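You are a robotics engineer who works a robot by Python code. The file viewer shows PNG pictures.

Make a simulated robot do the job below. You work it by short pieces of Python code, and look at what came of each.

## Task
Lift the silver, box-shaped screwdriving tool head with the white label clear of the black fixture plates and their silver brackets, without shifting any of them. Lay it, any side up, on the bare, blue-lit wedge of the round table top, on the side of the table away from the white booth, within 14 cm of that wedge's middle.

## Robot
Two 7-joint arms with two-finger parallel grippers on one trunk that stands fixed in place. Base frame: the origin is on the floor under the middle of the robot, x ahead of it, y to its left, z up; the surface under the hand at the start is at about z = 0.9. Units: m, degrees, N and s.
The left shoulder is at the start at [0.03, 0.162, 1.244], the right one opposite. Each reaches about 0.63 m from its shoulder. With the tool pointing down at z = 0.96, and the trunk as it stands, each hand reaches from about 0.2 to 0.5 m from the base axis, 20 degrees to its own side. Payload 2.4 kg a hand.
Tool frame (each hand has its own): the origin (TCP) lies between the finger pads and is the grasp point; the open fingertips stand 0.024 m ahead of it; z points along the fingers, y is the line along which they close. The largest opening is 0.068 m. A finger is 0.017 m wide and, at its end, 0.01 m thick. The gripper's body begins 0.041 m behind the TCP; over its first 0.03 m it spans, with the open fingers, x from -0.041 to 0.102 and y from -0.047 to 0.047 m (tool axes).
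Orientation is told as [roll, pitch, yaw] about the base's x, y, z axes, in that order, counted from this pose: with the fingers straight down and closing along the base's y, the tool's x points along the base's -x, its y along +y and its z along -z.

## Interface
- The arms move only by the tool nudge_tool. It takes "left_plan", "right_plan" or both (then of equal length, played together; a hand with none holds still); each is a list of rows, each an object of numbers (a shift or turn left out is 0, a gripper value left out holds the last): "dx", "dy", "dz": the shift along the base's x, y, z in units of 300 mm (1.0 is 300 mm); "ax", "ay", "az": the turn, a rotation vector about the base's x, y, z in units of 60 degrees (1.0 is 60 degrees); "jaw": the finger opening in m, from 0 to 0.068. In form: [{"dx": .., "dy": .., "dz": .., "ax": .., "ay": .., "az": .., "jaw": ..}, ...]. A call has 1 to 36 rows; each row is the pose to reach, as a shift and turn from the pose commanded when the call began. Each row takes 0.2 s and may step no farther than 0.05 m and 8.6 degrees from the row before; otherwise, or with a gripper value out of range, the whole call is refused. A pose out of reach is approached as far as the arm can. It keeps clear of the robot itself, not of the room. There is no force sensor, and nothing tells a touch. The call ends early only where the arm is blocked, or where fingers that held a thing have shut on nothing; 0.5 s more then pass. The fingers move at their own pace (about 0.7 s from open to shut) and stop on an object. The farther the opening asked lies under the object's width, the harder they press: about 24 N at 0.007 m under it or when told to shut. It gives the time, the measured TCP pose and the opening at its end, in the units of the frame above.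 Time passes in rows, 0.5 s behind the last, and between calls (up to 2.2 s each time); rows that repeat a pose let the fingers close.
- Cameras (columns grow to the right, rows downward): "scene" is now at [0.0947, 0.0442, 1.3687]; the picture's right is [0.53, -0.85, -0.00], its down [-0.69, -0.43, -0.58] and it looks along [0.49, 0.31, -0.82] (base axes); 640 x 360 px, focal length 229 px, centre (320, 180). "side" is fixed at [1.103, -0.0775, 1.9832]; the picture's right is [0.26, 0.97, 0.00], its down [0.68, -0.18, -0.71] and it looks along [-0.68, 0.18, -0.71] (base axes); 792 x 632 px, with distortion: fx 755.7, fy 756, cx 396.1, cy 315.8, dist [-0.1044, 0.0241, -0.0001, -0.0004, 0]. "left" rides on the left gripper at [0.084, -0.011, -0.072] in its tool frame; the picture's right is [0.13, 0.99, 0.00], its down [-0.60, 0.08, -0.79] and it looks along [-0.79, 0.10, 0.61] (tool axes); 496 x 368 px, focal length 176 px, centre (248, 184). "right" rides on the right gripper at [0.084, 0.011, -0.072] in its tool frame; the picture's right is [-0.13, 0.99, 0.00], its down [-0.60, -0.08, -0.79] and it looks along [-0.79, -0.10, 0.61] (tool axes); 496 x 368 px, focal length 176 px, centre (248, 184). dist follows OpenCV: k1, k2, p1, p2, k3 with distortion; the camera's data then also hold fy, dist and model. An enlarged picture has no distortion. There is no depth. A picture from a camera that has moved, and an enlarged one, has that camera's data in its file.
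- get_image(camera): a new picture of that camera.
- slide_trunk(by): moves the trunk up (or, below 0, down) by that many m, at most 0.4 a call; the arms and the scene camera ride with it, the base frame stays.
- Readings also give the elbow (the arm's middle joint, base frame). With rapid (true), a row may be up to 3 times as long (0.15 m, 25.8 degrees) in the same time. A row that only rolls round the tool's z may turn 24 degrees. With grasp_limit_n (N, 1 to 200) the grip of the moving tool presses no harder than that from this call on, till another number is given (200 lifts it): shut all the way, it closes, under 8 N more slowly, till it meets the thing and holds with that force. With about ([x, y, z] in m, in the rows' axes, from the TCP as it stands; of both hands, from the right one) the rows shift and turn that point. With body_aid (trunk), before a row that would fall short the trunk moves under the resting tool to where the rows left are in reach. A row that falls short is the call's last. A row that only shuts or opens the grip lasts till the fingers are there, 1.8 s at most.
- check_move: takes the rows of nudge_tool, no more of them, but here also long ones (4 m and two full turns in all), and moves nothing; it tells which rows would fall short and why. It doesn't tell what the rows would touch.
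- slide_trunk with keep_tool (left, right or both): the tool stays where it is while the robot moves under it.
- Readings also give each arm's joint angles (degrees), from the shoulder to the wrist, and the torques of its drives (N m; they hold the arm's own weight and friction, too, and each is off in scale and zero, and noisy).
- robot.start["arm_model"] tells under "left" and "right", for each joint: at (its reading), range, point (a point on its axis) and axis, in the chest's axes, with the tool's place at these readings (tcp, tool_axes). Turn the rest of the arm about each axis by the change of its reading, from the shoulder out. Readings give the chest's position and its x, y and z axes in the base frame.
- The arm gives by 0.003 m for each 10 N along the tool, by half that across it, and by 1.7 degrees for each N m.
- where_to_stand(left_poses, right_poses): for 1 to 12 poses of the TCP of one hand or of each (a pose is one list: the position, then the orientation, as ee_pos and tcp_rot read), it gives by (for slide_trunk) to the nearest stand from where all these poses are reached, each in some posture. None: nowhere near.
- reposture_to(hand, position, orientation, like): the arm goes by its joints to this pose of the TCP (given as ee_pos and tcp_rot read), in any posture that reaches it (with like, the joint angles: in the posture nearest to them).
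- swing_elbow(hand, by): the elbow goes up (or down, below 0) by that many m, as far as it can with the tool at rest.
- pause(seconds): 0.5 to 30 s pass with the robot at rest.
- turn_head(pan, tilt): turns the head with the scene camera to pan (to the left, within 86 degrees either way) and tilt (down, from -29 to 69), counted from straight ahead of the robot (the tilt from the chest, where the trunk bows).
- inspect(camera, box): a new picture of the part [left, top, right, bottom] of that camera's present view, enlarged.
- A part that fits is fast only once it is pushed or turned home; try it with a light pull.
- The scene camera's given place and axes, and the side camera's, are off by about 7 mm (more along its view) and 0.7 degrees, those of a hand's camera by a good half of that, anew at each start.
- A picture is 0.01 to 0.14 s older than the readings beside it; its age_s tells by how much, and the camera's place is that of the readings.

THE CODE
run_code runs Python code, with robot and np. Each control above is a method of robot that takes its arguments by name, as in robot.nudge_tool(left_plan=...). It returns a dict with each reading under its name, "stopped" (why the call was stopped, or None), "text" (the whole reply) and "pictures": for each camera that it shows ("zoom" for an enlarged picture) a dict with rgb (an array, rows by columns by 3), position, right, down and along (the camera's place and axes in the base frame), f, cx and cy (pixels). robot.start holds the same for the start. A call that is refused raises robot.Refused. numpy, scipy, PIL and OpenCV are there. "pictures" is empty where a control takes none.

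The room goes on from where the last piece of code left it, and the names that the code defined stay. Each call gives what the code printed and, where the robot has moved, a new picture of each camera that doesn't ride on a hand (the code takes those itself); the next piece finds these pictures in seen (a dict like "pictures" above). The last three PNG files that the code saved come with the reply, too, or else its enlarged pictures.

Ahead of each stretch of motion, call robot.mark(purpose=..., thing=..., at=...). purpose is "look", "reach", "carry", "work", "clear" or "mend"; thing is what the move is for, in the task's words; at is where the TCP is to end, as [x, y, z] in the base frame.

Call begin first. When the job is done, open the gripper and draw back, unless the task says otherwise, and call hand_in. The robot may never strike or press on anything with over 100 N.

Request:
begin()

```text
The code runs in /workdir/runs/start0.
clock: 0.0
left_ee_pos: [0.2419, 0.3005, 1.2279]
left_tcp_rot: [-0.1, 0.0, 0.0]
left_grip_width: 0.068
left_joint angles: [15.2, 116.4, 7.6, 115.9, 122.5, -96.2, 26.6]
left_joint torques: [3.19, 5.81, 2.92, -1.23, -0.01, 0.05, 0.06]
left_elbow: [0.0328, 0.377, 1.3566]
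right_ee_pos: [0.3232, 0.0577, 1.198]
right_tcp_rot: [0.1, 0.0, -0.2]
right_grip_width: 0.0681
right_joint angles: [114.7, 4.8, -89.4, 83.0, -68.4, 94.7, -100.7]
right_joint torques: [7.57, 2.3, 3.15, -0.52, 0.11, -0.06, 0.07]
right_elbow: [0.2566, -0.1537, 1.3365]
trunk travel left (down, up): [-0.458, 0.392]
chest position: [0.0147, 0.0026, 1.2451]
chest axes: [[0.999, -0.0003, -0.0456], [0.0002, 1.0, -0.0022], [0.0456, 0.0022, 0.999]]
head pan, tilt: [32.2, 54.5]
at 0 s; pictures: scene, side
```

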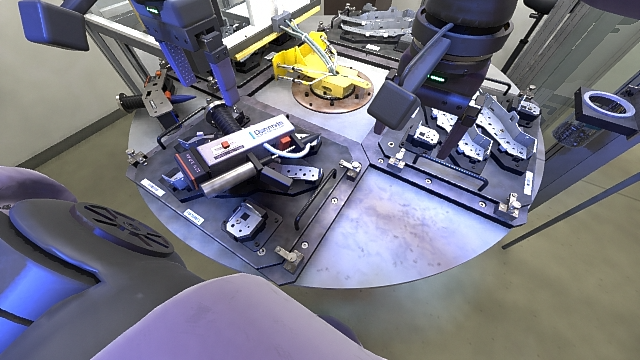

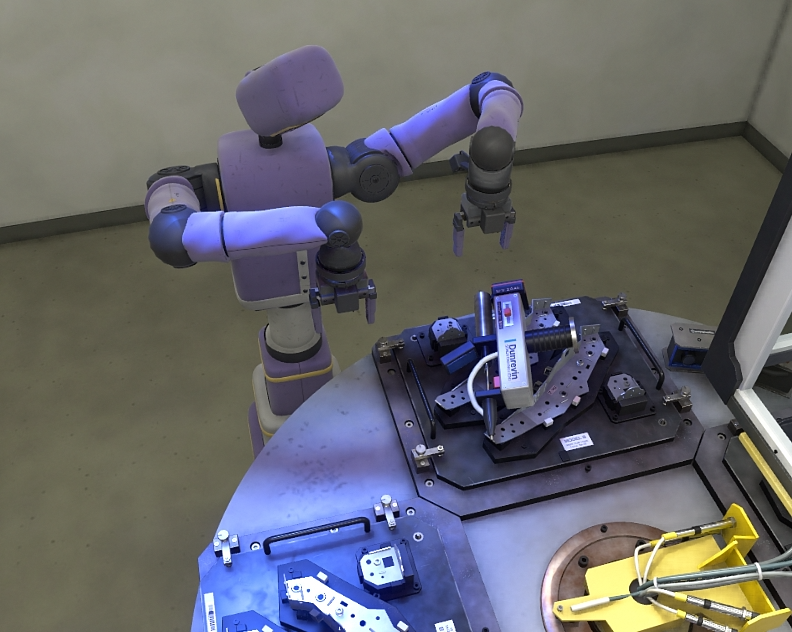

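```python
from PIL import Image
import json
print(robot.start.keys())
print(robot.start['text'])
print(robot.start['arm_model'])
P=robot.start['pictures']
for k,v in P.items(): print(k,{a:(b if a!='rgb' else b.shape) for a,b in v.items()})
z1=robot.inspect(camera='side',box=[420,260,640,460])['pictures']['zoom']
z2=robot.inspect(camera='scene',box=[150,85,350,225])['pictures']['zoom']
Image.fromarray(z1['rgb']).save('z1.png');Image.fromarray(z2['rgb']).save('z2.png')
for v in (z1,z2): print({a:(b if a!='rgb' else b.shape) for a,b in v.items()})
```

```text
dict_keys(['stopped', 'text', 'clock', 'left_ee_pos', 'left_tcp_rot', 'left_grip_width', 'left_joint angles', 'left_joint torques', 'left_elbow', 'right_ee_pos', 'right_tcp_rot', 'right_grip_width', 'right_joint angles', 'right_joint torques', 'right_elbow', 'trunk travel left (down, up)', 'chest position', 'chest axes', 'head pan, tilt', 'pictures', 'arm_model'])
clock: 0.0
left_ee_pos: [0.2419, 0.3005, 1.2279]
left_tcp_rot: [-0.1, 0.0, 0.0]
left_grip_width: 0.068
left_joint angles: [15.2, 116.4, 7.6, 115.9, 122.5, -96.2, 26.6]
left_joint torques: [3.19, 5.81, 2.92, -1.23, -0.01, 0.05, 0.06]
left_elbow: [0.0328, 0.377, 1.3566]
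right_ee_pos: [0.3232, 0.0577, 1.198]
right_tcp_rot: [0.1, 0.0, -0.2]
right_grip_width: 0.0681
right_joint angles: [114.7, 4.8, -89.4, 83.0, -68.4, 94.7, -100.7]
right_joint torques: [7.57, 2.3, 3.15, -0.52, 0.11, -0.06, 0.07]
right_elbow: [0.2566, -0.1537, 1.3365]
trunk travel left (down, up): [-0.458, 0.392]
chest position: [0.0147, 0.0026, 1.2451]
chest axes: [[0.999, -0.0003, -0.0456], [0.0002, 1.0, -0.0022], [0.0456, 0.0022, 0.999]]
head pan, tilt: [32.2, 54.5]
{'left': {'at': [15.21, 116.41, 7.56, 115.88, 122.5, -96.24, 26.63], 'range': [[-66.0, 170.0], [-23.0, 147.0], [-147.0, 147.0], [2.0, 144.0], [-164.0, 164.0], [-115.0, 115.0], [-172.0, 172.0]], 'point': [[0.0153, 0.0983, 0.0004], [0.0153, 0.1594, 0.0005], [0.0069, 0.2236, 0.0315], [0.0113, 0.3719, 0.1135], [0.0814, 0.361, 0.1386], [0.2141, 0.2943, 0.1613], [0.2168, 0.2945, 0.1064]], 'axis': [[0.0001, -1.0, -0.0022], [0.964, -0.0005, 0.2659], [0.1183, -0.8947, -0.4307], [0.3628, 0.4427, -0.82], [-0.8833, 0.4438, -0.1512], [-0.4454, -0.895, -0.0251], [-0.0496, -0.0033, 0.9988]], 'slides': [False, False, False, False, False, False, False], 'tcp': [0.2223, 0.2949, -0.0045], 'tool_axes': [[-0.9988, -0.0023, -0.0496], [-0.0025, 1.0, 0.0032], [0.0496, 0.0033, -0.9988]]}, 'right': {'at': [114.65, 4.83, -89.45, 83.04, -68.38, 94.73, -100.65], 'range': [[-66.0, 170.0], [-23.0, 147.0], [-147.0, 147.0], [2.0, 144.0], [-164.0, 164.0], [-115.0, 115.0], [-172.0, 172.0]], 'point': [[0.0154, -0.1039, 0.0], [0.0154, -0.165, -0.0002], [0.0803, -0.1711, 0.0299], [0.2335, -0.1593, 0.1012], [0.2696, -0.0955, 0.1188], [0.2968, 0.0514, 0.1333], [0.2995, 0.0517, 0.0784]], 'axis': [[0.0001, -1.0, -0.0022], [0.4205, 0.0021, -0.9073], [0.9041, -0.0851, 0.4188], [-0.4212, -0.0116, 0.9069], [0.1812, 0.9787, 0.0967], [-0.9814, 0.1864, -0.0471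], [0.049, 0.0054, -0.9988]], 'slides': [False, False, False, False, False, False, False], 'tcp': [0.305, 0.0523, -0.0325], 'tool_axes': [[-0.9988, 0.0016, -0.049], [0.0013, 1.0, 0.0055], [0.049, 0.0054, -0.9988]]}}
scene {'position': array([0.0947, 0.0442, 1.3687]), 'right': array([ 5.321e-01, -8.467e-01, -1.000e-04]), 'down': array([-0.6913, -0.4344, -0.5775]), 'along': array([ 0.4889,  0.3073, -0.8164]), 'f': 229.0, 'cx': 320.0, 'cy': 180.0, 'age_s': 0.117, 'rgb': (360, 640, 3)}
right {'position': array([0.2382, 0.0685, 1.2673]), 'right': array([1.312e-01, 9.914e-01, 4.000e-04]), 'down': array([ 0.6039, -0.0803,  0.793 ]), 'along': array([ 0.7861, -0.1039, -0.6093]), 'f': 176.4, 'cx': 248.0, 'cy': 184.0, 'age_s': 0.126, 'rgb': (368, 496, 3)}
left {'position': array([0.1571, 0.2907, 1.3001]), 'right': array([-1.317e-01,  9.913e-01, -9.000e-04]), 'down': array([0.6029, 0.0808, 0.7937]), 'along': array([ 0.7869,  0.104 , -0.6083]), 'f': 176.4, 'cx': 248.0, 'cy': 184.0, 'age_s': 0.128, 'rgb': (368, 496, 3)}
side {'position': array([ 1.103 , -0.0775,  1.9832]), 'right': array([0.2572, 0.9664, 0.    ]), 'down': array([ 0.6825, -0.1816, -0.7079]), 'along': array([-0.6841,  0.182 , -0.7063]), 'f': 755.7, 'cx': 396.1, 'cy': 315.8, 'fy': 756.0, 'dist': array([-1.044e-01,  2.410e-02, -1.000e-04, -4.000e-04,  0.000e+00]), 'model': 'radial', 'age_s': 0.126, 'rgb': (632, 792, 3)}
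{'position': array([ 1.103 , -0.0775,  1.9832]), 'right': array([0.2572, 0.9664, 0.    ]), 'down': array([ 0.6825, -0.1816, -0.7079]), 'along': array([-0.6841,  0.182 , -0.7063]), 'f': 2357.2, 'cx': -27.7, 'cy': 175.8, 'age_s': 0.126, 'rgb': (632, 792, 3)}
{'position': array([0.0947, 0.0442, 1.3687]), 'right': array([ 5.321e-01, -8.467e-01, -1.000e-04]), 'down': array([-0.6913, -0.4344, -0.5775]), 'along': array([ 0.4889,  0.3073, -0.8164]), 'f': 589.0, 'cx': 500.0, 'cy': 244.3, 'age_s': 0.117, 'rgb': (360, 640, 3)}
at 0 s; pictures: z1.png, z2.png
```

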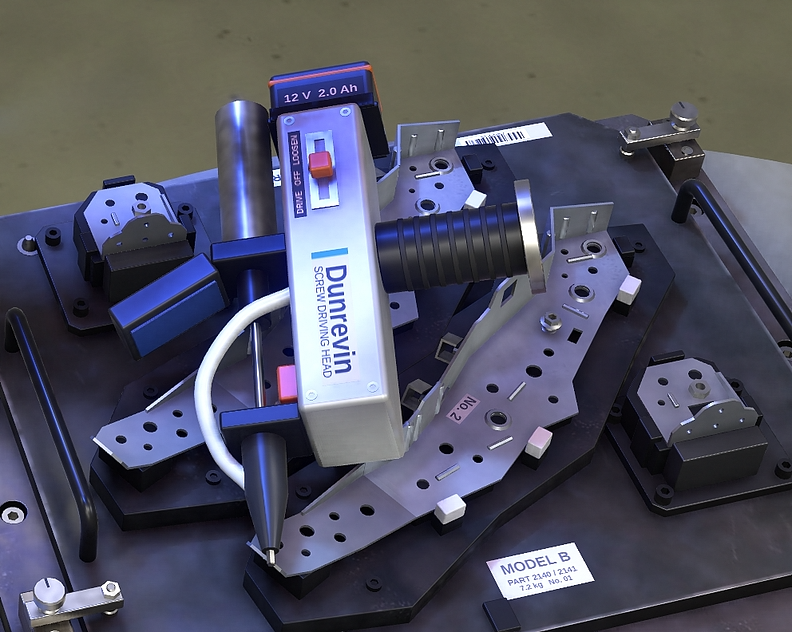

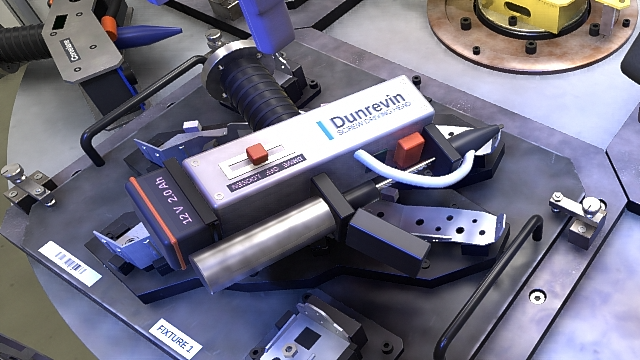

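```python
import cv2
def ray(c,u,v):
    if 'dist' in c and c.get('dist') is not None:
        K=np.array([[c['f'],0,c['cx']],[0,c['fy'],c['cy']],[0,0,1]])
        x,y=cv2.undistortPoints(np.array([[[u,v]]],float),K,np.array(c['dist']))[0,0]
    else: x=(u-c['cx'])/c['f'];y=(v-c['cy'])/c['f']
    d=c['along']+x*c['right']+y*c['down'];return np.array(c['position']),d/np.linalg.norm(d)
def onz(c,u,v,z):
    o,d=ray(c,u,v);return o+d*(z-o[2])/d[2]
def tri(*obs):
    A=np.zeros((3,3));b=np.zeros(3);rs=[ray(*o) for o in obs]
    for o,d in rs:
        M=np.eye(3)-np.outer(d,d);A+=M;b+=M@o
    p=np.linalg.solve(A,b)
    return p.round(4),[round(float(np.linalg.norm(np.cross(p-o,d))),4) for o,d in rs]
def proj(c,p):
    q=np.array(p)-c['position'];x=q@c['right']/(q@c['along']);y=q@c['down']/(q@c['along'])
    if 'dist' in c and c.get('dist') is not None:
        k1,k2,p1,p2,k3=c['dist'];r=x*x+y*y;s=1+k1*r+k2*r*r
        x,y=x*s+2*p1*x*y+p2*(r+2*x*x),y*s+p1*(r+2*y*y)+2*p2*x*y
    return np.array([c['cx']+c['f']*x,c['cy']+c['f']*y])
def save(c,n,s=1):
    im=Image.fromarray(c['rgb'])
    if s!=1: im=im.resize((int(im.width*s),int(im.height*s)),Image.LANCZOS)
    im.save(n)
L0=robot.get_image(camera='left')['pictures']['left'];R0=robot.get_image(camera='right')['pictures']['right']
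save(L0,'l.png',2);save(R0,'r.png',2);save(P['scene'],'s.png',2)
```

```text
at 0 s; pictures: l.png, r.png, s.png
```

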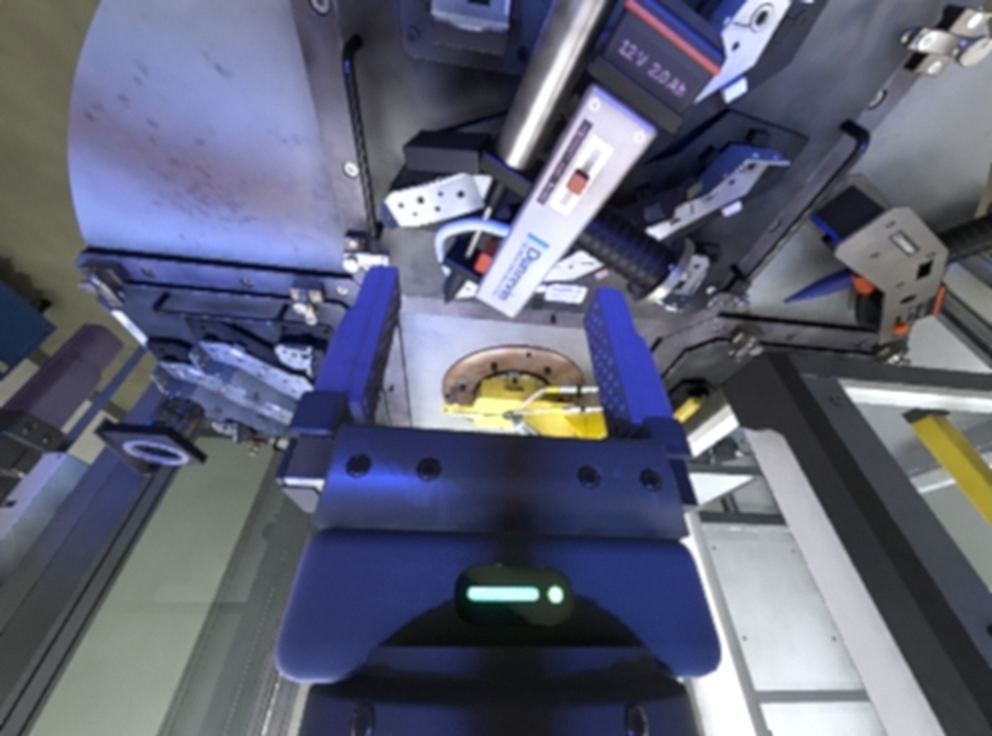

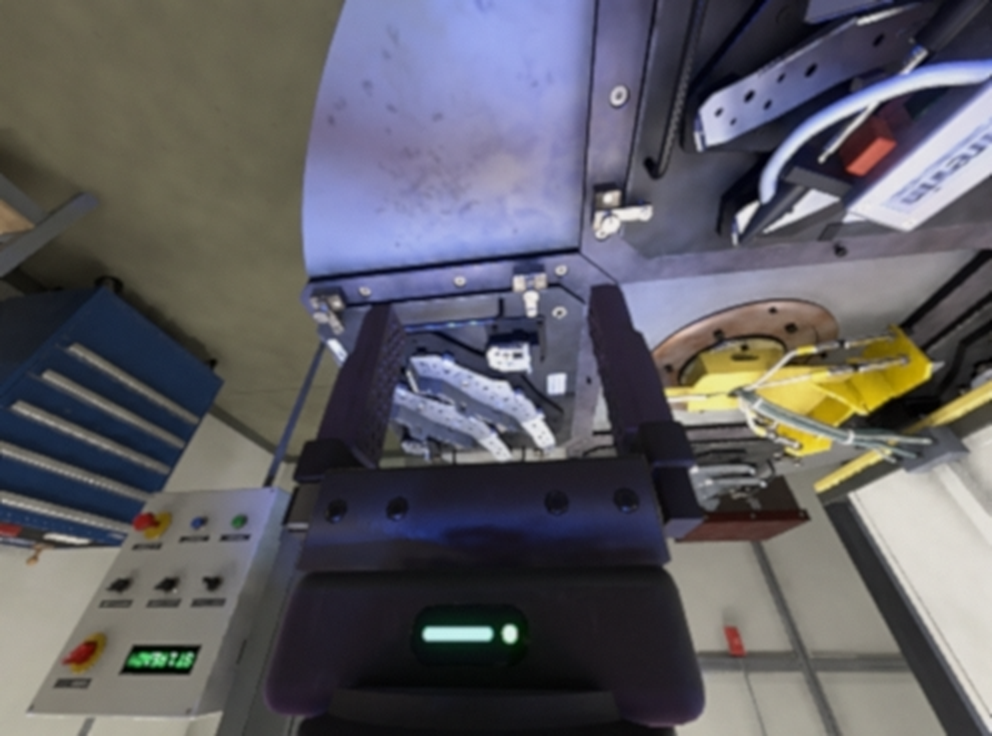

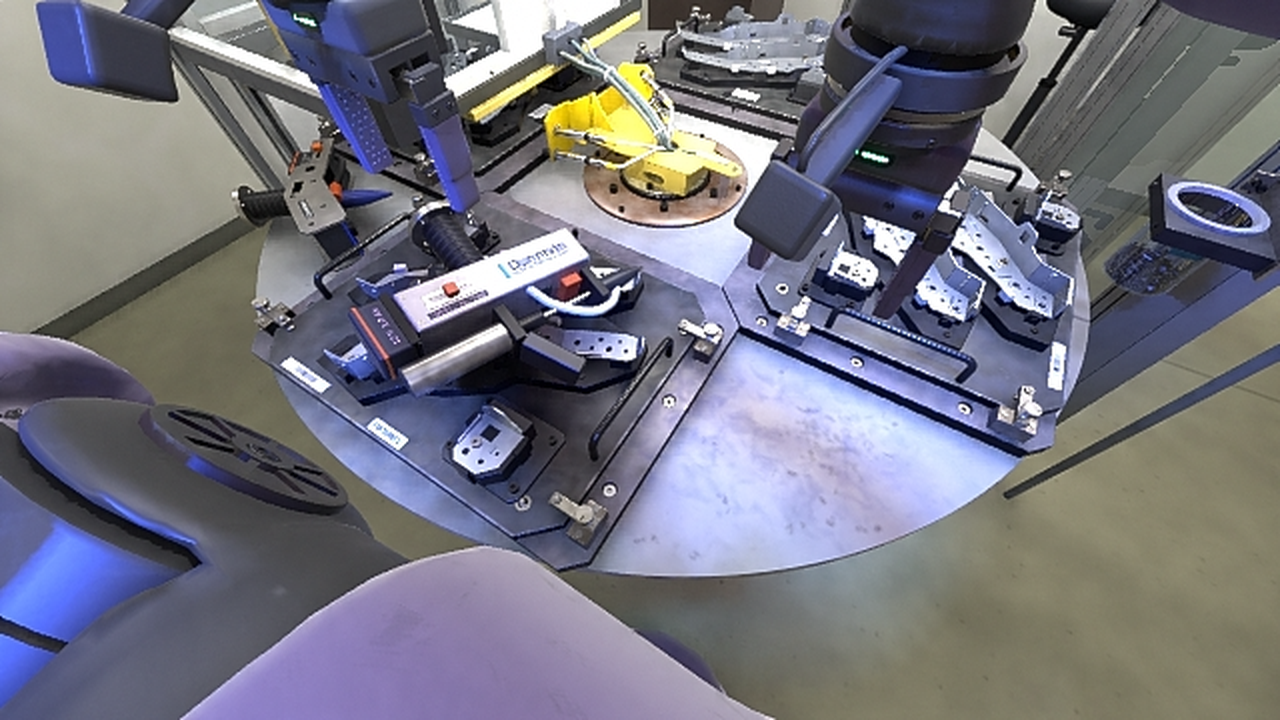

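```python
zs=robot.inspect(camera='side',box=[425,270,600,450])['pictures']['zoom']
zc=robot.inspect(camera='scene',box=[165,95,330,205])['pictures']['zoom']
zl=robot.inspect(camera='left',box=[180,0,400,170])['pictures']['zoom']
save(zs,'zs.png',1.5);save(zc,'zc.png',2);save(zl,'zl.png',2.5)
for v in (zs,zc,zl): print({a:(b if a!='rgb' else b.shape) for a,b in v.items()})
```

```text
{'position': array([ 1.103 , -0.0775,  1.9832]), 'right': array([0.2572, 0.9664, 0.    ]), 'down': array([ 0.6825, -0.1816, -0.7079]), 'along': array([-0.6841,  0.182 , -0.7063]), 'f': 2628.6, 'cx': -13.1, 'cy': 160.4, 'age_s': 0.126, 'rgb': (632, 792, 3)}
{'position': array([0.0947, 0.0442, 1.3687]), 'right': array([ 5.321e-01, -8.467e-01, -1.000e-04]), 'down': array([-0.6913, -0.4344, -0.5775]), 'along': array([ 0.4889,  0.3073, -0.8164]), 'f': 749.6, 'cx': 557.3, 'cy': 278.2, 'age_s': 0.117, 'rgb': (360, 640, 3)}
{'position': array([0.1571, 0.2907, 1.3001]), 'right': array([-1.317e-01,  9.913e-01, -9.000e-04]), 'down': array([0.6029, 0.0808, 0.7937]), 'along': array([ 0.7869,  0.104 , -0.6083]), 'f': 381.8, 'cx': 157.1, 'cy': 398.3, 'age_s': 0.128, 'rgb': (368, 496, 3)}
at 0 s; pictures: zs.png, zc.png, zl.png
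```

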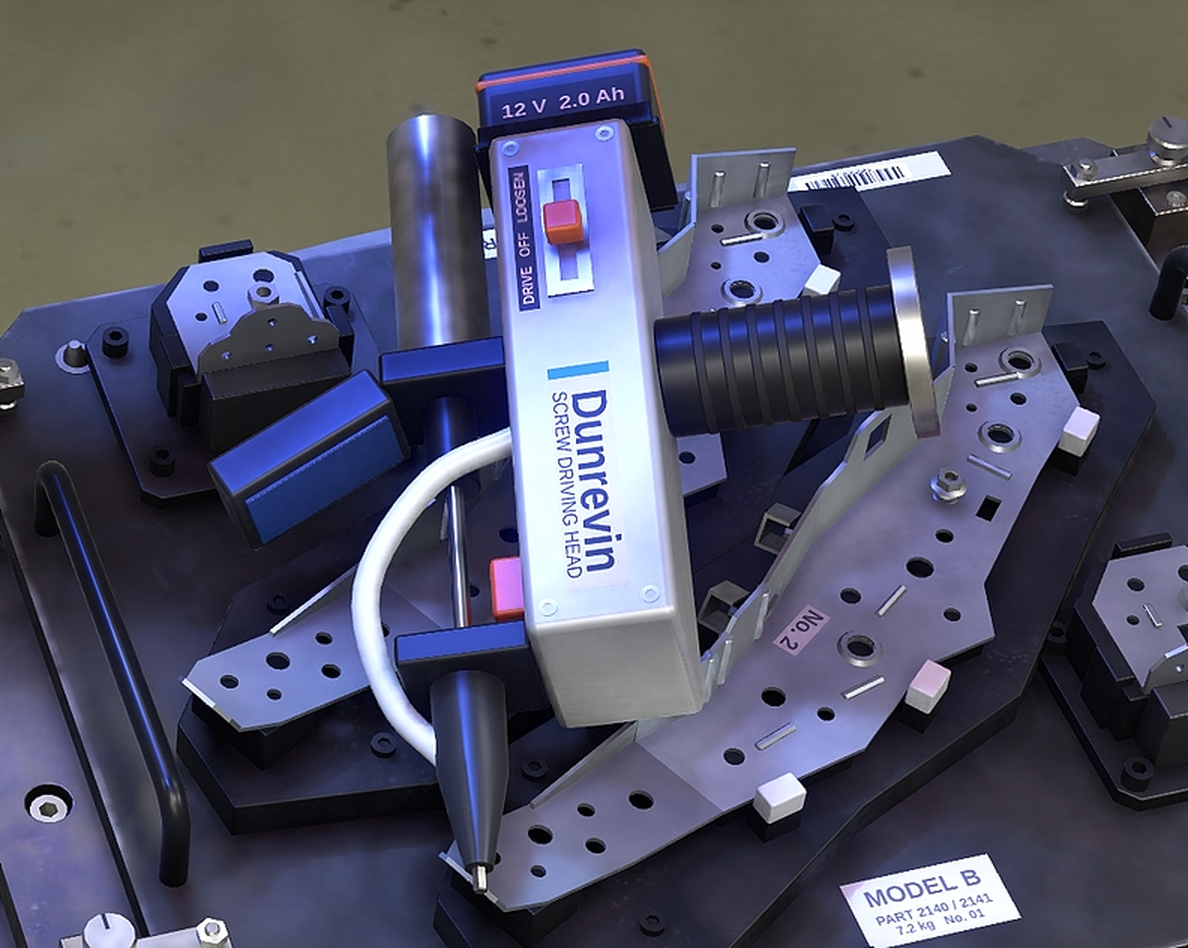

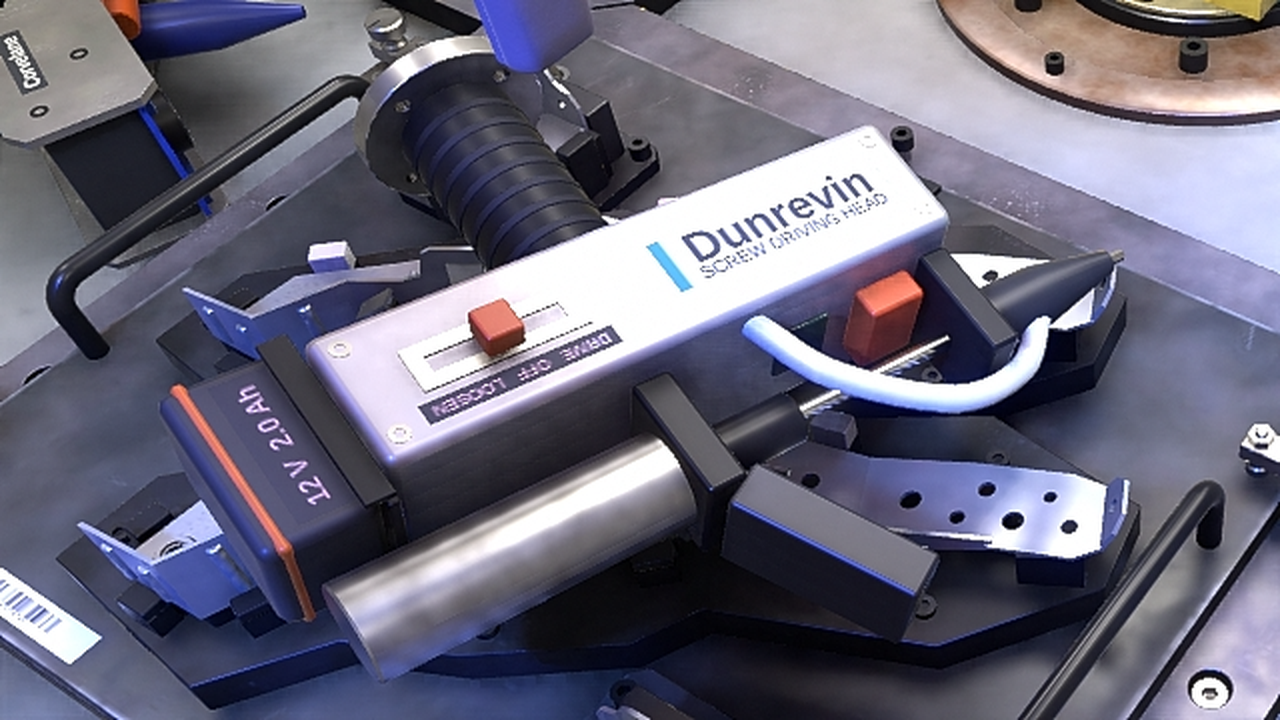

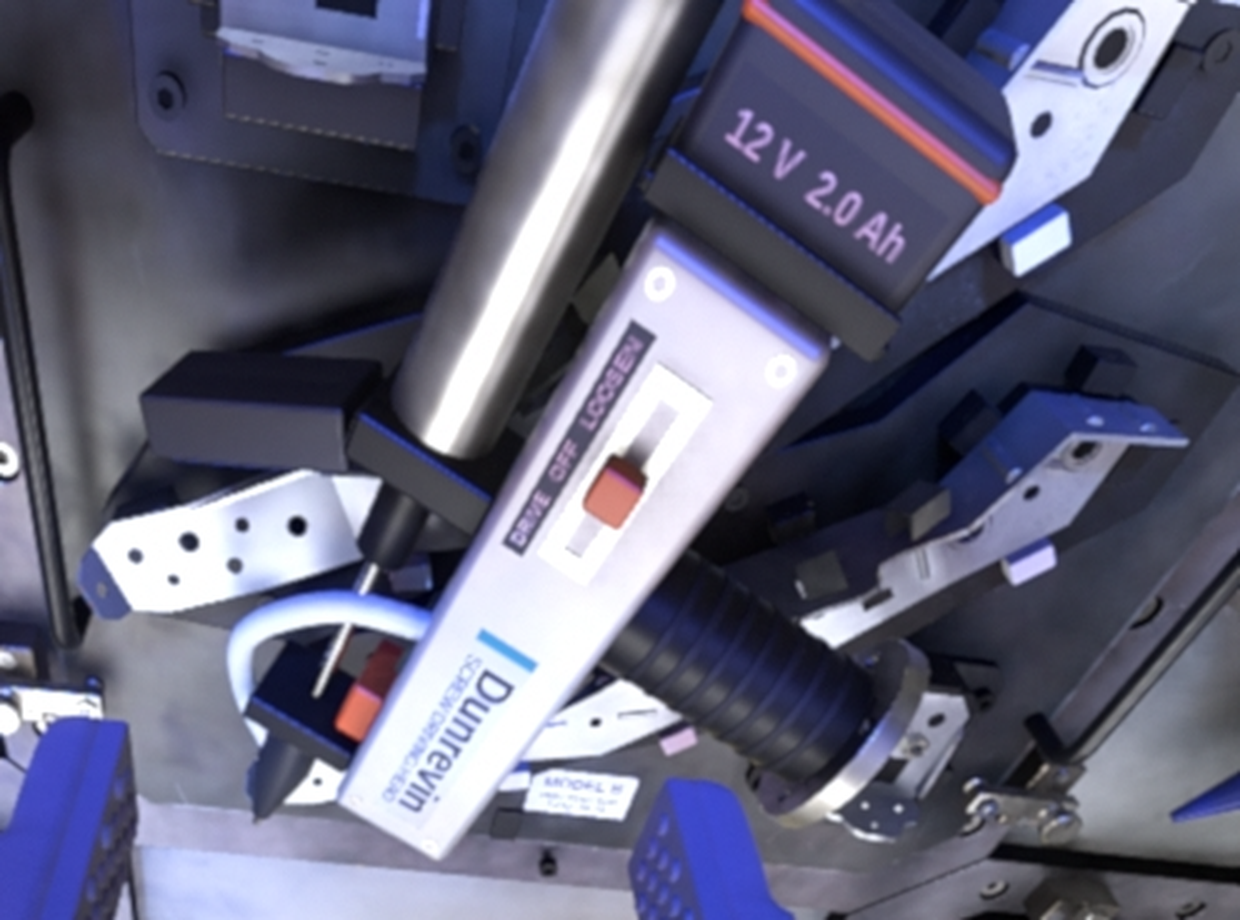

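```python
def o(c,s,u,v): return (c,u/s,v/s)
S=lambda u,v:o(zs,1.5,u,v); C=lambda u,v:o(zc,2,u,v); Lq=lambda u,v:o(zl,2.5,u,v)
F={'A':[S(511,148),C(399,434),Lq(659,284)],'B':[S(604,132),C(338,348),Lq(780,371)],
'C':[S(547,607),C(926,208),Lq(358,798)],'D':[S(650,594),C(868,141),Lq(430,845)],
'sw':[S(562,213),C(494,319),Lq(613,497)],
'bar_c':[S(548,374),C(686,289),Lq(482,636)],'bar_h':[S(608,368),C(653,245),Lq(532,670)],
'tip':[S(481,890),C(1123,257)],
'hole1':[S(278,660),C(1013,521),Lq(190,541)],
'hole2':[S(229,681),C(1069,527),Lq(135,555)],
'bolt':[S(48,808),C(1211,692),Lq(2,460)],
}
for k,v in F.items():
    print(k,tri(*v), [tri(v[i],v[j])[0] for i in range(len(v)) for j in range(i)])
```

```text
A (array([0.2139, 0.3491, 1.0595]), [0.0036, 0.0035, 0.0064]) [array([0.2119, 0.3456, 1.0592]), array([0.2153, 0.3491, 1.0638]), array([0.2194, 0.3591, 1.0444])]
B (array([0.223 , 0.3776, 1.069 ]), [0.0031, 0.0037, 0.0062]) [array([0.2211, 0.3747, 1.0679]), array([0.2244, 0.3773, 1.0733]), array([0.2294, 0.3901, 1.053 ])]
C (array([0.3848, 0.302 , 1.0314]), [0.0048, 0.0027, 0.0071]) [array([0.3828, 0.2981, 1.0311]), array([0.385 , 0.3027, 1.0333]), array([0.3964, 0.3092, 1.0191])]
D (array([0.3943, 0.3307, 1.0408]), [0.0043, 0.003, 0.0067]) [array([0.3922, 0.3278, 1.0392]), array([0.3952, 0.3309, 1.0432]), array([0.4041, 0.3378, 1.0312])]
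sw (array([0.2542, 0.3511, 1.067 ]), [0.0034, 0.0033, 0.0061]) [array([0.2524, 0.348 , 1.0663]), array([0.255 , 0.3514, 1.0704]), array([0.2614, 0.3608, 1.0533])]
bar_c (array([0.3048, 0.3304, 1.0475]), [0.0045, 0.0034, 0.0073]) [array([0.3024, 0.3269, 1.0466]), array([0.3057, 0.3308, 1.0506]), array([0.314 , 0.3393, 1.0342])]
bar_h (array([0.3109, 0.3473, 1.0522]), [0.0036, 0.0034, 0.0064]) [array([0.3087, 0.3446, 1.0507]), array([0.312 , 0.3475, 1.0553]), array([0.3192, 0.3556, 1.0407])]
tip (array([0.4447, 0.2592, 0.9789]), [0.0013, 0.0013]) [array([0.4447, 0.2592, 0.9789])]
hole1 (array([0.3332, 0.235 , 0.9636]), [0.0057, 0.0019, 0.0073]) [array([0.3307, 0.2312, 0.9646]), array([0.3339, 0.2355, 0.9654]), array([0.3414, 0.2397, 0.9509])]
hole2 (array([0.3395, 0.216 , 0.9663]), [0.0058, 0.0017, 0.007]) [array([0.337 , 0.2125, 0.9672]), array([0.3403, 0.2163, 0.9679]), array([0.347 , 0.2199, 0.9553])]
bolt (array([0.3373, 0.1567, 0.9138]), [0.007, 0.0013, 0.0078]) [array([0.3346, 0.1529, 0.9159]), array([0.3381, 0.1569, 0.9151]), array([0.3455, 0.1594, 0.9003])]
at 0 s; pictures: none, as the robot has not moved
```

```python
a1=robot.inspect(camera='side',box=[420,170,550,275])['pictures']['zoom']
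a2=robot.inspect(camera='side',box=[280,250,410,355])['pictures']['zoom']
a3=robot.inspect(camera='side',box=[180,320,520,590])['pictures']['zoom']
save(a1,'a1.png',1.25);save(a2,'a2.png',1.25);save(a3,'a3.png',1.5)
```

```text
at 0 s; pictures: a1.png, a2.png, a3.png
```

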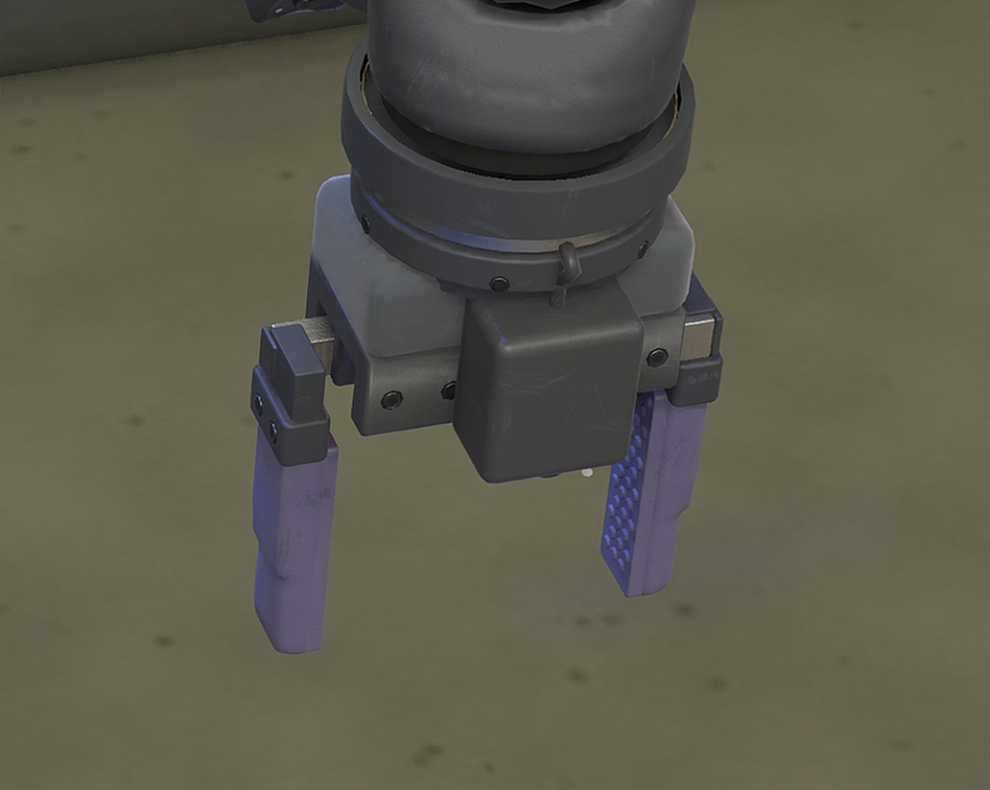

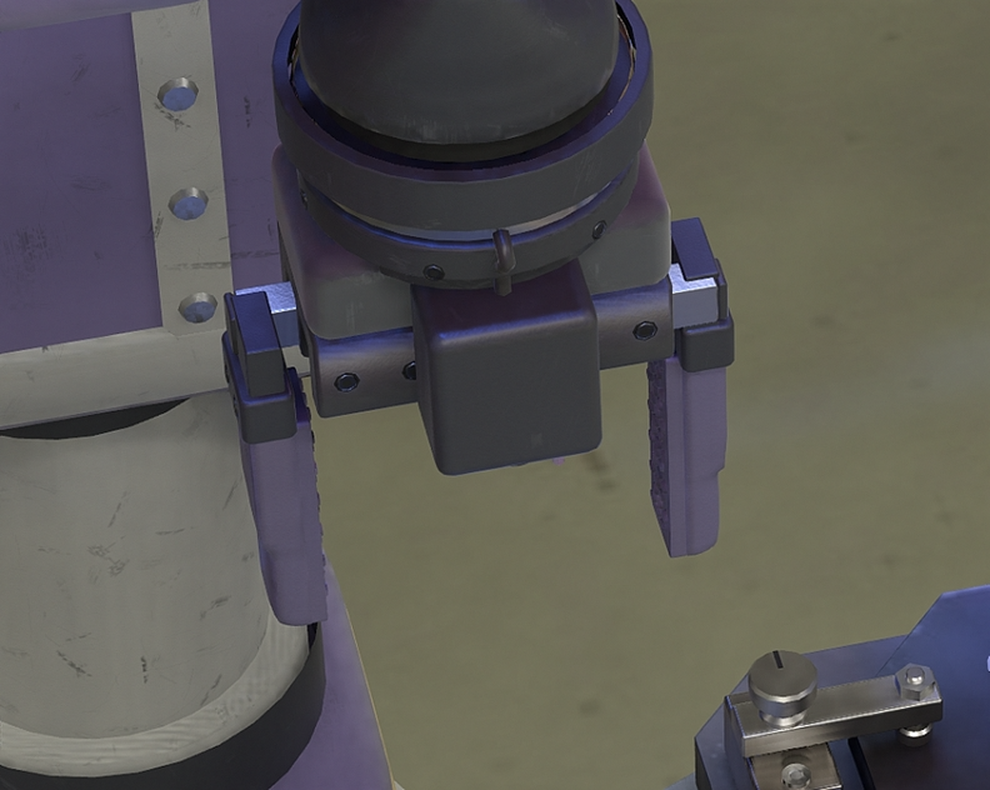

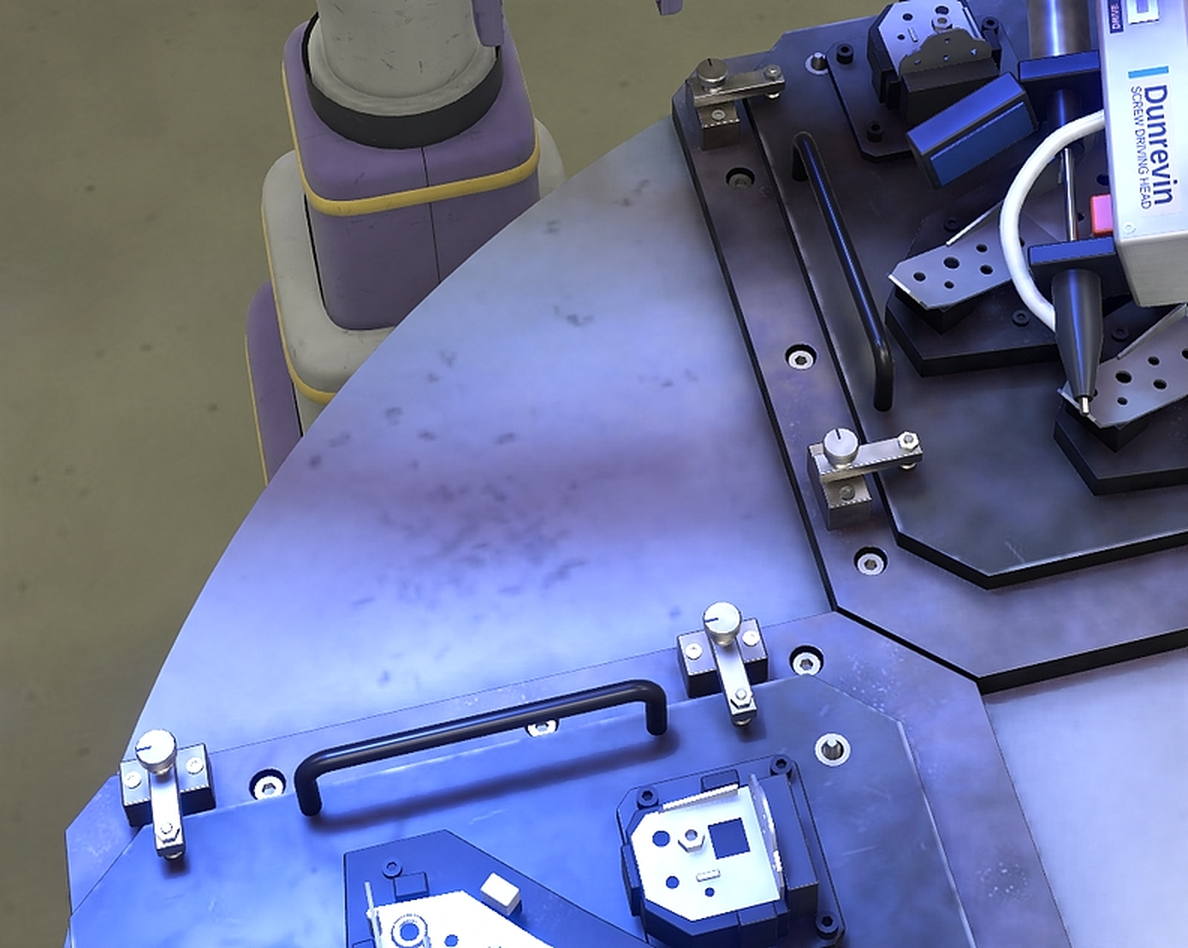

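```python
b1=robot.inspect(camera='scene',box=[260,130,560,300])['pictures']['zoom']
b2=robot.inspect(camera='right',box=[140,0,380,180])['pictures']['zoom']
b3=robot.inspect(camera='left',box=[20,0,260,180])['pictures']['zoom']
save(b1,'b1.png',2);save(b2,'b2.png',2.5);save(b3,'b3.png',2.5)
```

```text
at 0 s; pictures: b1.png, b2.png, b3.png
```

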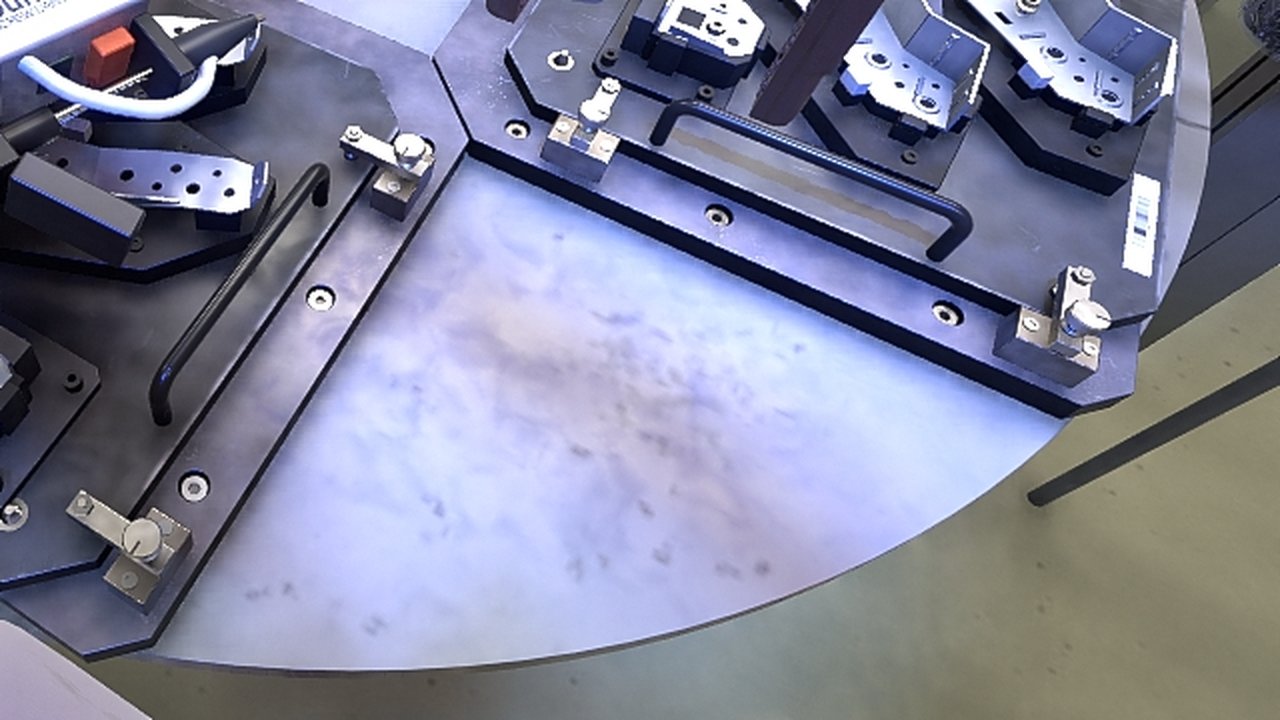

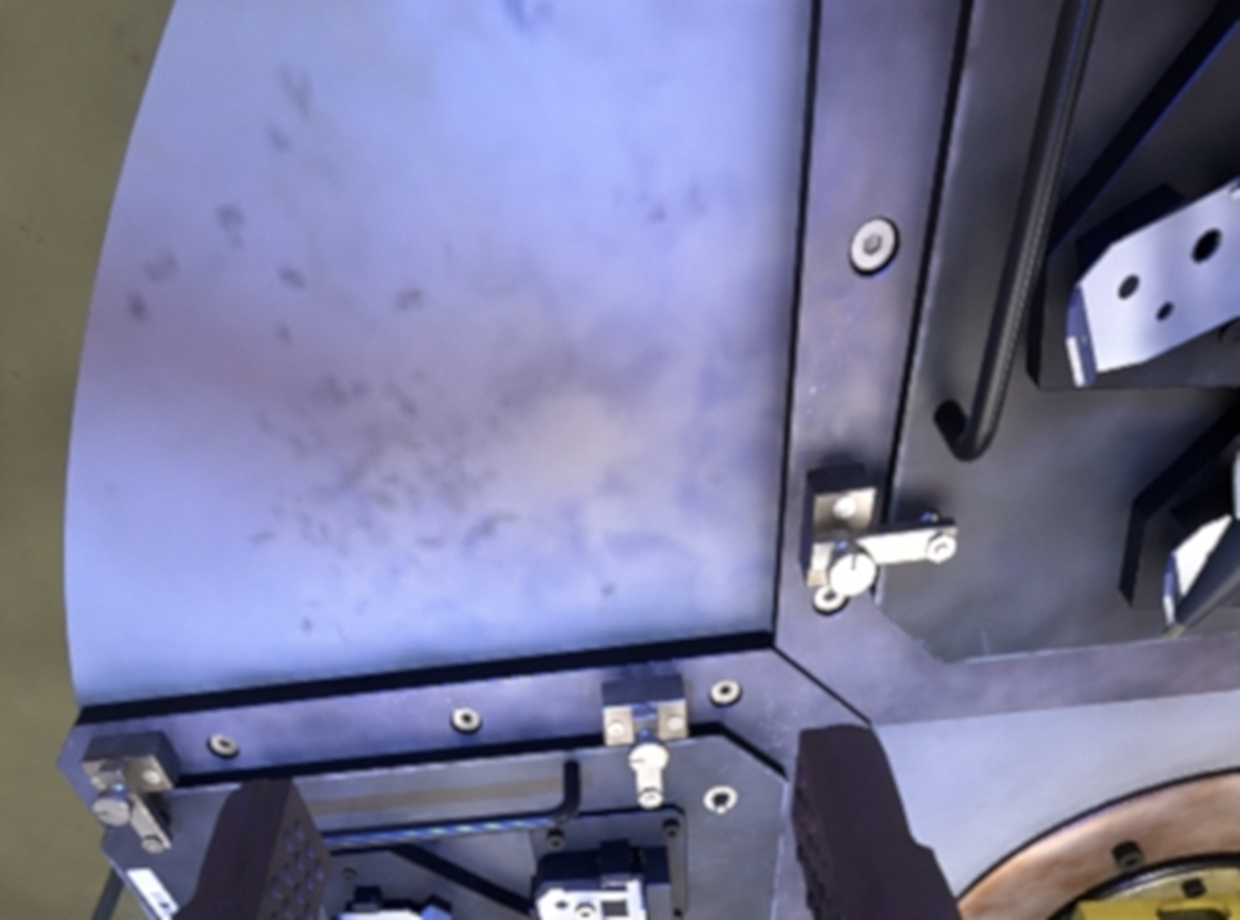

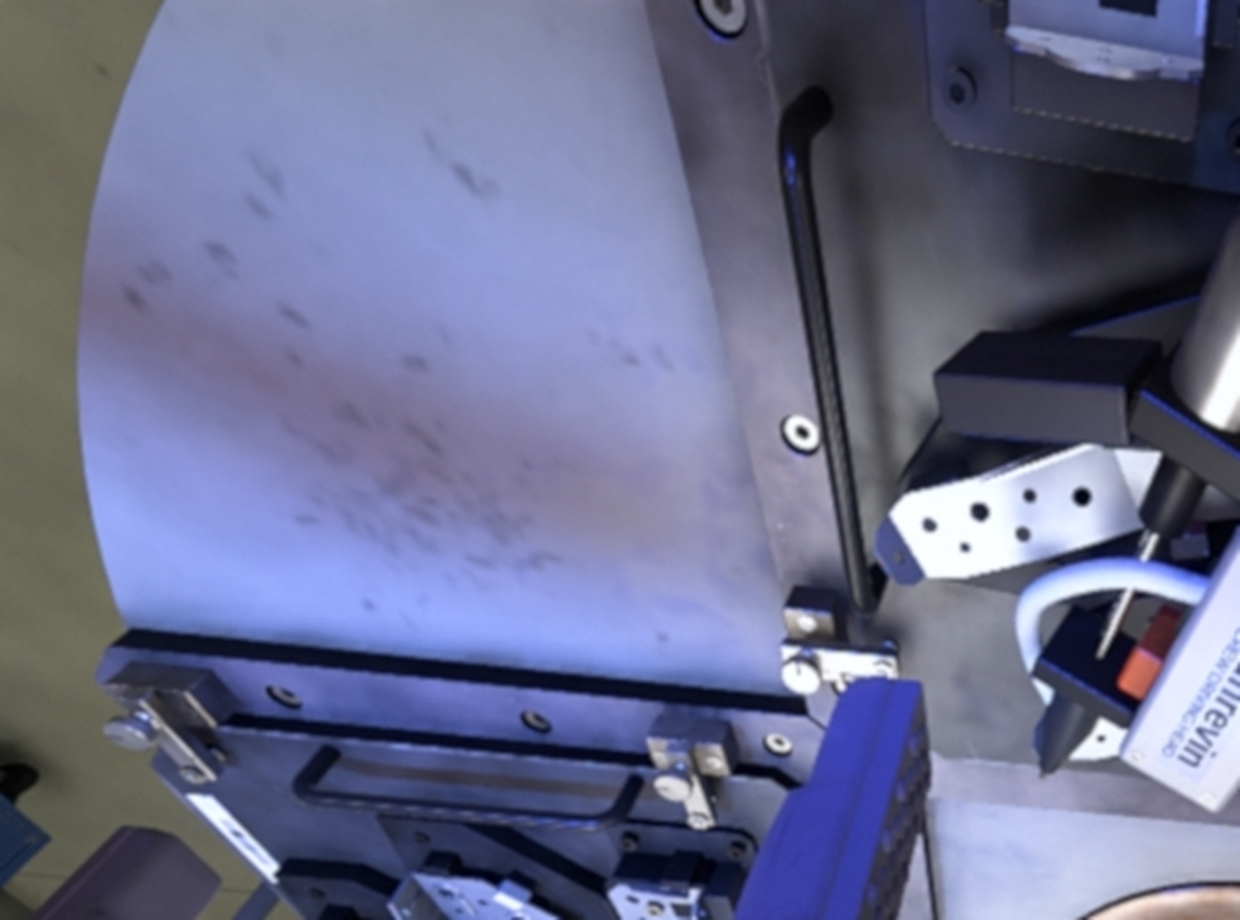

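```python
from scipy.spatial.transform import Rotation as Rot
from scipy.optimize import least_squares
for c,n in ((zs,'side'),(z1,'side'),(a1,'side'),(a2,'side'),(a3,'side'),(zc,'scene'),(z2,'scene'),(b1,'scene'),(zl,'left'),(b3,'left'),(L0,'left'),(b2,'right'),(R0,'right'),(P['scene'],'scene'),(P['side'],'side')): c['name']=n
A1=lambda u,v:o(a1,1.25,u,v);A2=lambda u,v:o(a2,1.25,u,v);A3=lambda u,v:o(a3,1.5,u,v)
B1=lambda u,v:o(b1,2,u,v);B2=lambda u,v:o(b2,2.5,u,v);B3=lambda u,v:o(b3,2.5,u,v)
F['bolt']=[A3(800,359),B1(320,298),B2(873,244),B3(801,432)]
F['hole1']=[S(278,660),C(1013,521),Lq(190,541),B2(1207,245)]
F['hole2']=[S(229,681),C(1069,527),Lq(135,555),B2(1129,287)]
F['bolt0']=[A3(740,180),B1(194,487),B3(722,6)]
F['bolt2']=[A3(806,663),B1(517,129),B2(725,691),B3(778,743)]
F['bolt3']=[A3(541,724),B1(718,215),B2(466,719),B3(535,720)]
F['bolt4']=[A3(267,787),B1(947,314),B2(224,744),B3(284,696)]
F['knob1']=[A3(840,443),B1(409,147),B2(852,574),B3(801,676)]
F['knob2']=[A3(721,619),B2(648,759),B3(671,787)]
F['knob3']=[A3(155,747),B1(1091,316),B2(111,809),B3(124,733)]
F['knob0']=[A3(711,70),B1(141,538)]
F['st1']=[A3(315,461),B1(762,568),B2(137,307),B3(133,298)]
F['st2']=[A3(467,679),B1(798,347)] ; del F['st2']
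F['st3']=[A3(506,437),B1(580,451),B2(409,298),B3(415,362)]
F['st4']=[A3(427,435),B1(645,508),B2(291,276),B3(293,315)]
F['st5']=[B1(559,237),B2(607,590),B3(662,637)]
F['st6']=[B1(798,347),B2(307,625),B3(369,605)]
lt=np.array(robot.start['left_ee_pos']);rt=np.array(robot.start['right_ee_pos'])
K=[(lt+[.0085,.034,-.024],A1(627,597)),(lt+[-.0085,.034,-.024],A1(601,551)),(lt+[.0085,-.034,-.024],A1(321,648)),
(rt+[.0085,.034,-.024],A2(671,557)),(rt+[-.0085,.034,-.024],A2(652,499)),(rt+[.0085,-.034,-.024],A2(327,620)),
(lt+[-.0085,-.034,-.024],Lq(126,722)),(lt+[-.0085,.034,-.024],Lq(666,782)),
(rt+[-.0085,-.034,-.024],B2(290,780)),(rt+[-.0085,.034,-.024],B2(803,732))]
for p,(c,u,v) in K: print(c['name'],(proj(c,p)-[u,v])/c['f']*np.linalg.norm(p-c['position'])*1000)
names=['side','scene','left','right'];keys=list(F)
def corr(c,x):
    R=Rot.from_rotvec(x[3:]).as_matrix();d=dict(c);d['position']=c['position']+x[:3]
    for k in('right','down','along'): d[k]=R@c[k]
    return d
sig={'side':0.0005,'scene':0.0012,'left':0.002,'right':0.002}
def res(x):
    r=[];cx={n:x[6*i:6*i+6] for i,n in enumerate(names)};pts=x[24:].reshape(-1,3)
    for n in names:
        s=1 if n in('side','scene') else .55
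        r+=list(cx[n][:3]/(.005*s))+list(cx[n][3:]/(np.radians(.5)*s))
    for k,p in zip(keys,pts):
        for c,u,v in F[k]: r+=list((proj(corr(c,cx[c['name']]),p)-[u,v])/c['f']/sig[c['name']])
    for p,(c,u,v) in K: r+=list((proj(corr(c,cx[c['name']]),p)-[u,v])/c['f']*np.linalg.norm(p-c['position'])/.001)
    st=[p[2] for k,p in zip(keys,pts) if k.startswith('st')];r+=list((st-np.mean(st))/.0005)
    st=[p[2] for k,p in zip(keys,pts) if k.startswith('bolt')];r+=list((st-np.mean(st))/.0005)
    return np.array(r)
x0=np.r_[np.zeros(24),np.concatenate([tri(*F[k])[0] for k in keys])]
sol=least_squares(res,x0,loss='soft_l1',x_scale=.001)
CX={n:sol.x[6*i:6*i+6] for i,n in enumerate(names)}
for n in names: print(n,(CX[n][:3]*1000).round(1),np.degrees(CX[n][3:]).round(2))
PT=dict(zip(keys,sol.x[24:].reshape(-1,3)))
cc=lambda c:corr(c,CX[c['name']])
def tric(*obs): return tri(*[(cc(c),u,v) for c,u,v in obs])
for k in keys: print(k,PT[k].round(4),tric(*F[k])[1])
print(np.sqrt(np.mean(sol.fun**2)))
```

```text
side [7.30089996 1.72729163]
side [6.91427579 1.12668837]
side [8.40473817 2.12308583]
side [6.72770904 3.36889892]
side [6.60756406 3.31329253]
side [8.37071532 3.45230519]
left [-1.64119893  1.04910591]
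left [-1.89301854  0.80099495]
right [ 1.95434741 -2.6820912 ]
right [ 2.09925844 -3.38082985]
side [ 1.8  1.  -0.5] [ 0.49 -0.22  0.1 ]
scene [-0.2 -0.7  6.8] [ 0.4  -0.03 -0.37]
left [-0.5 -1.9  3. ] [-0.1   0.1  -0.12]
right [-3.7  2.3 -0.3] [ 0.04 -0.08  0.2 ]
A [0.217  0.353  1.0603] [0.0001, 0.0001, 0.0001]
B [0.2264 0.382  1.0699] [0.0002, 0.0003, 0.0001]
C [0.3896 0.3046 1.0331] [0.0005, 0.0012, 0.0011]
D [0.3995 0.3337 1.0424] [0.0001, 0.0002, 0.0002]
sw [0.2579 0.355  1.0679] [0.0001, 0.0003, 0.0003]
bar_c [0.3091 0.3339 1.0485] [0.0006, 0.0003, 0.0008]
bar_h [0.3153 0.3509 1.0534] [0.0001, 0.0003, 0.0003]
tip [0.4519 0.2649 0.9813] [0.0008, 0.0008]
hole1 [0.3371 0.2378 0.9644] [0.0002, 0.0003, 0.0002, 0.0001]
hole2 [0.3435 0.2186 0.9673] [0.0001, 0.0001, 0.0002, 0.0003]
bolt [0.3401 0.1591 0.9152] [0.0003, 0.0006, 0.0002, 0.0003]
bolt0 [0.2171 0.1593 0.9153] [0.0001, 0.0004, 0.0004]
bolt2 [0.5089 0.1152 0.9153] [0.0002, 0.0006, 0.0005, 0.0001]
bolt3 [ 0.5089 -0.0096  0.9155] [0.0003, 0.0004, 0.0005, 0.0005]
bolt4 [ 0.5088 -0.1334  0.9154] [0.0004, 0.0001, 0.0009, 0.0008]
knob1 [0.4258 0.1541 0.961 ] [0.0003, 0.0005, 0.0006, 0.0002]
knob2 [0.504  0.0758 0.9617] [0.0001, 0.0004, 0.0004]
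knob3 [ 0.5032 -0.1755  0.9607] [0.0001, 0.0002, 0.0004, 0.0005]
knob0 [0.1744 0.1544 0.9603] [0.0004, 0.0004]
st1 [ 0.33   -0.0893  0.8999] [0.0001, 0.0002, 0.0001, 0.0001]
st3 [0.3397 0.0056 0.8999] [0.0002, 0.0001, 0.0002, 0.0002]
st4 [ 0.3284 -0.0325  0.8998] [0.0001, 0.0002, 0.0004, 0.0001]
st5 [0.4588 0.0641 0.8998] [0.0001, 0.0001, 0.0001]
st6 [ 0.4586 -0.0741  0.8998] [0.0001, 0.0002, 0.0002]
0.4764449804134211
at 0 s; pictures: none, as the robot has not moved
```

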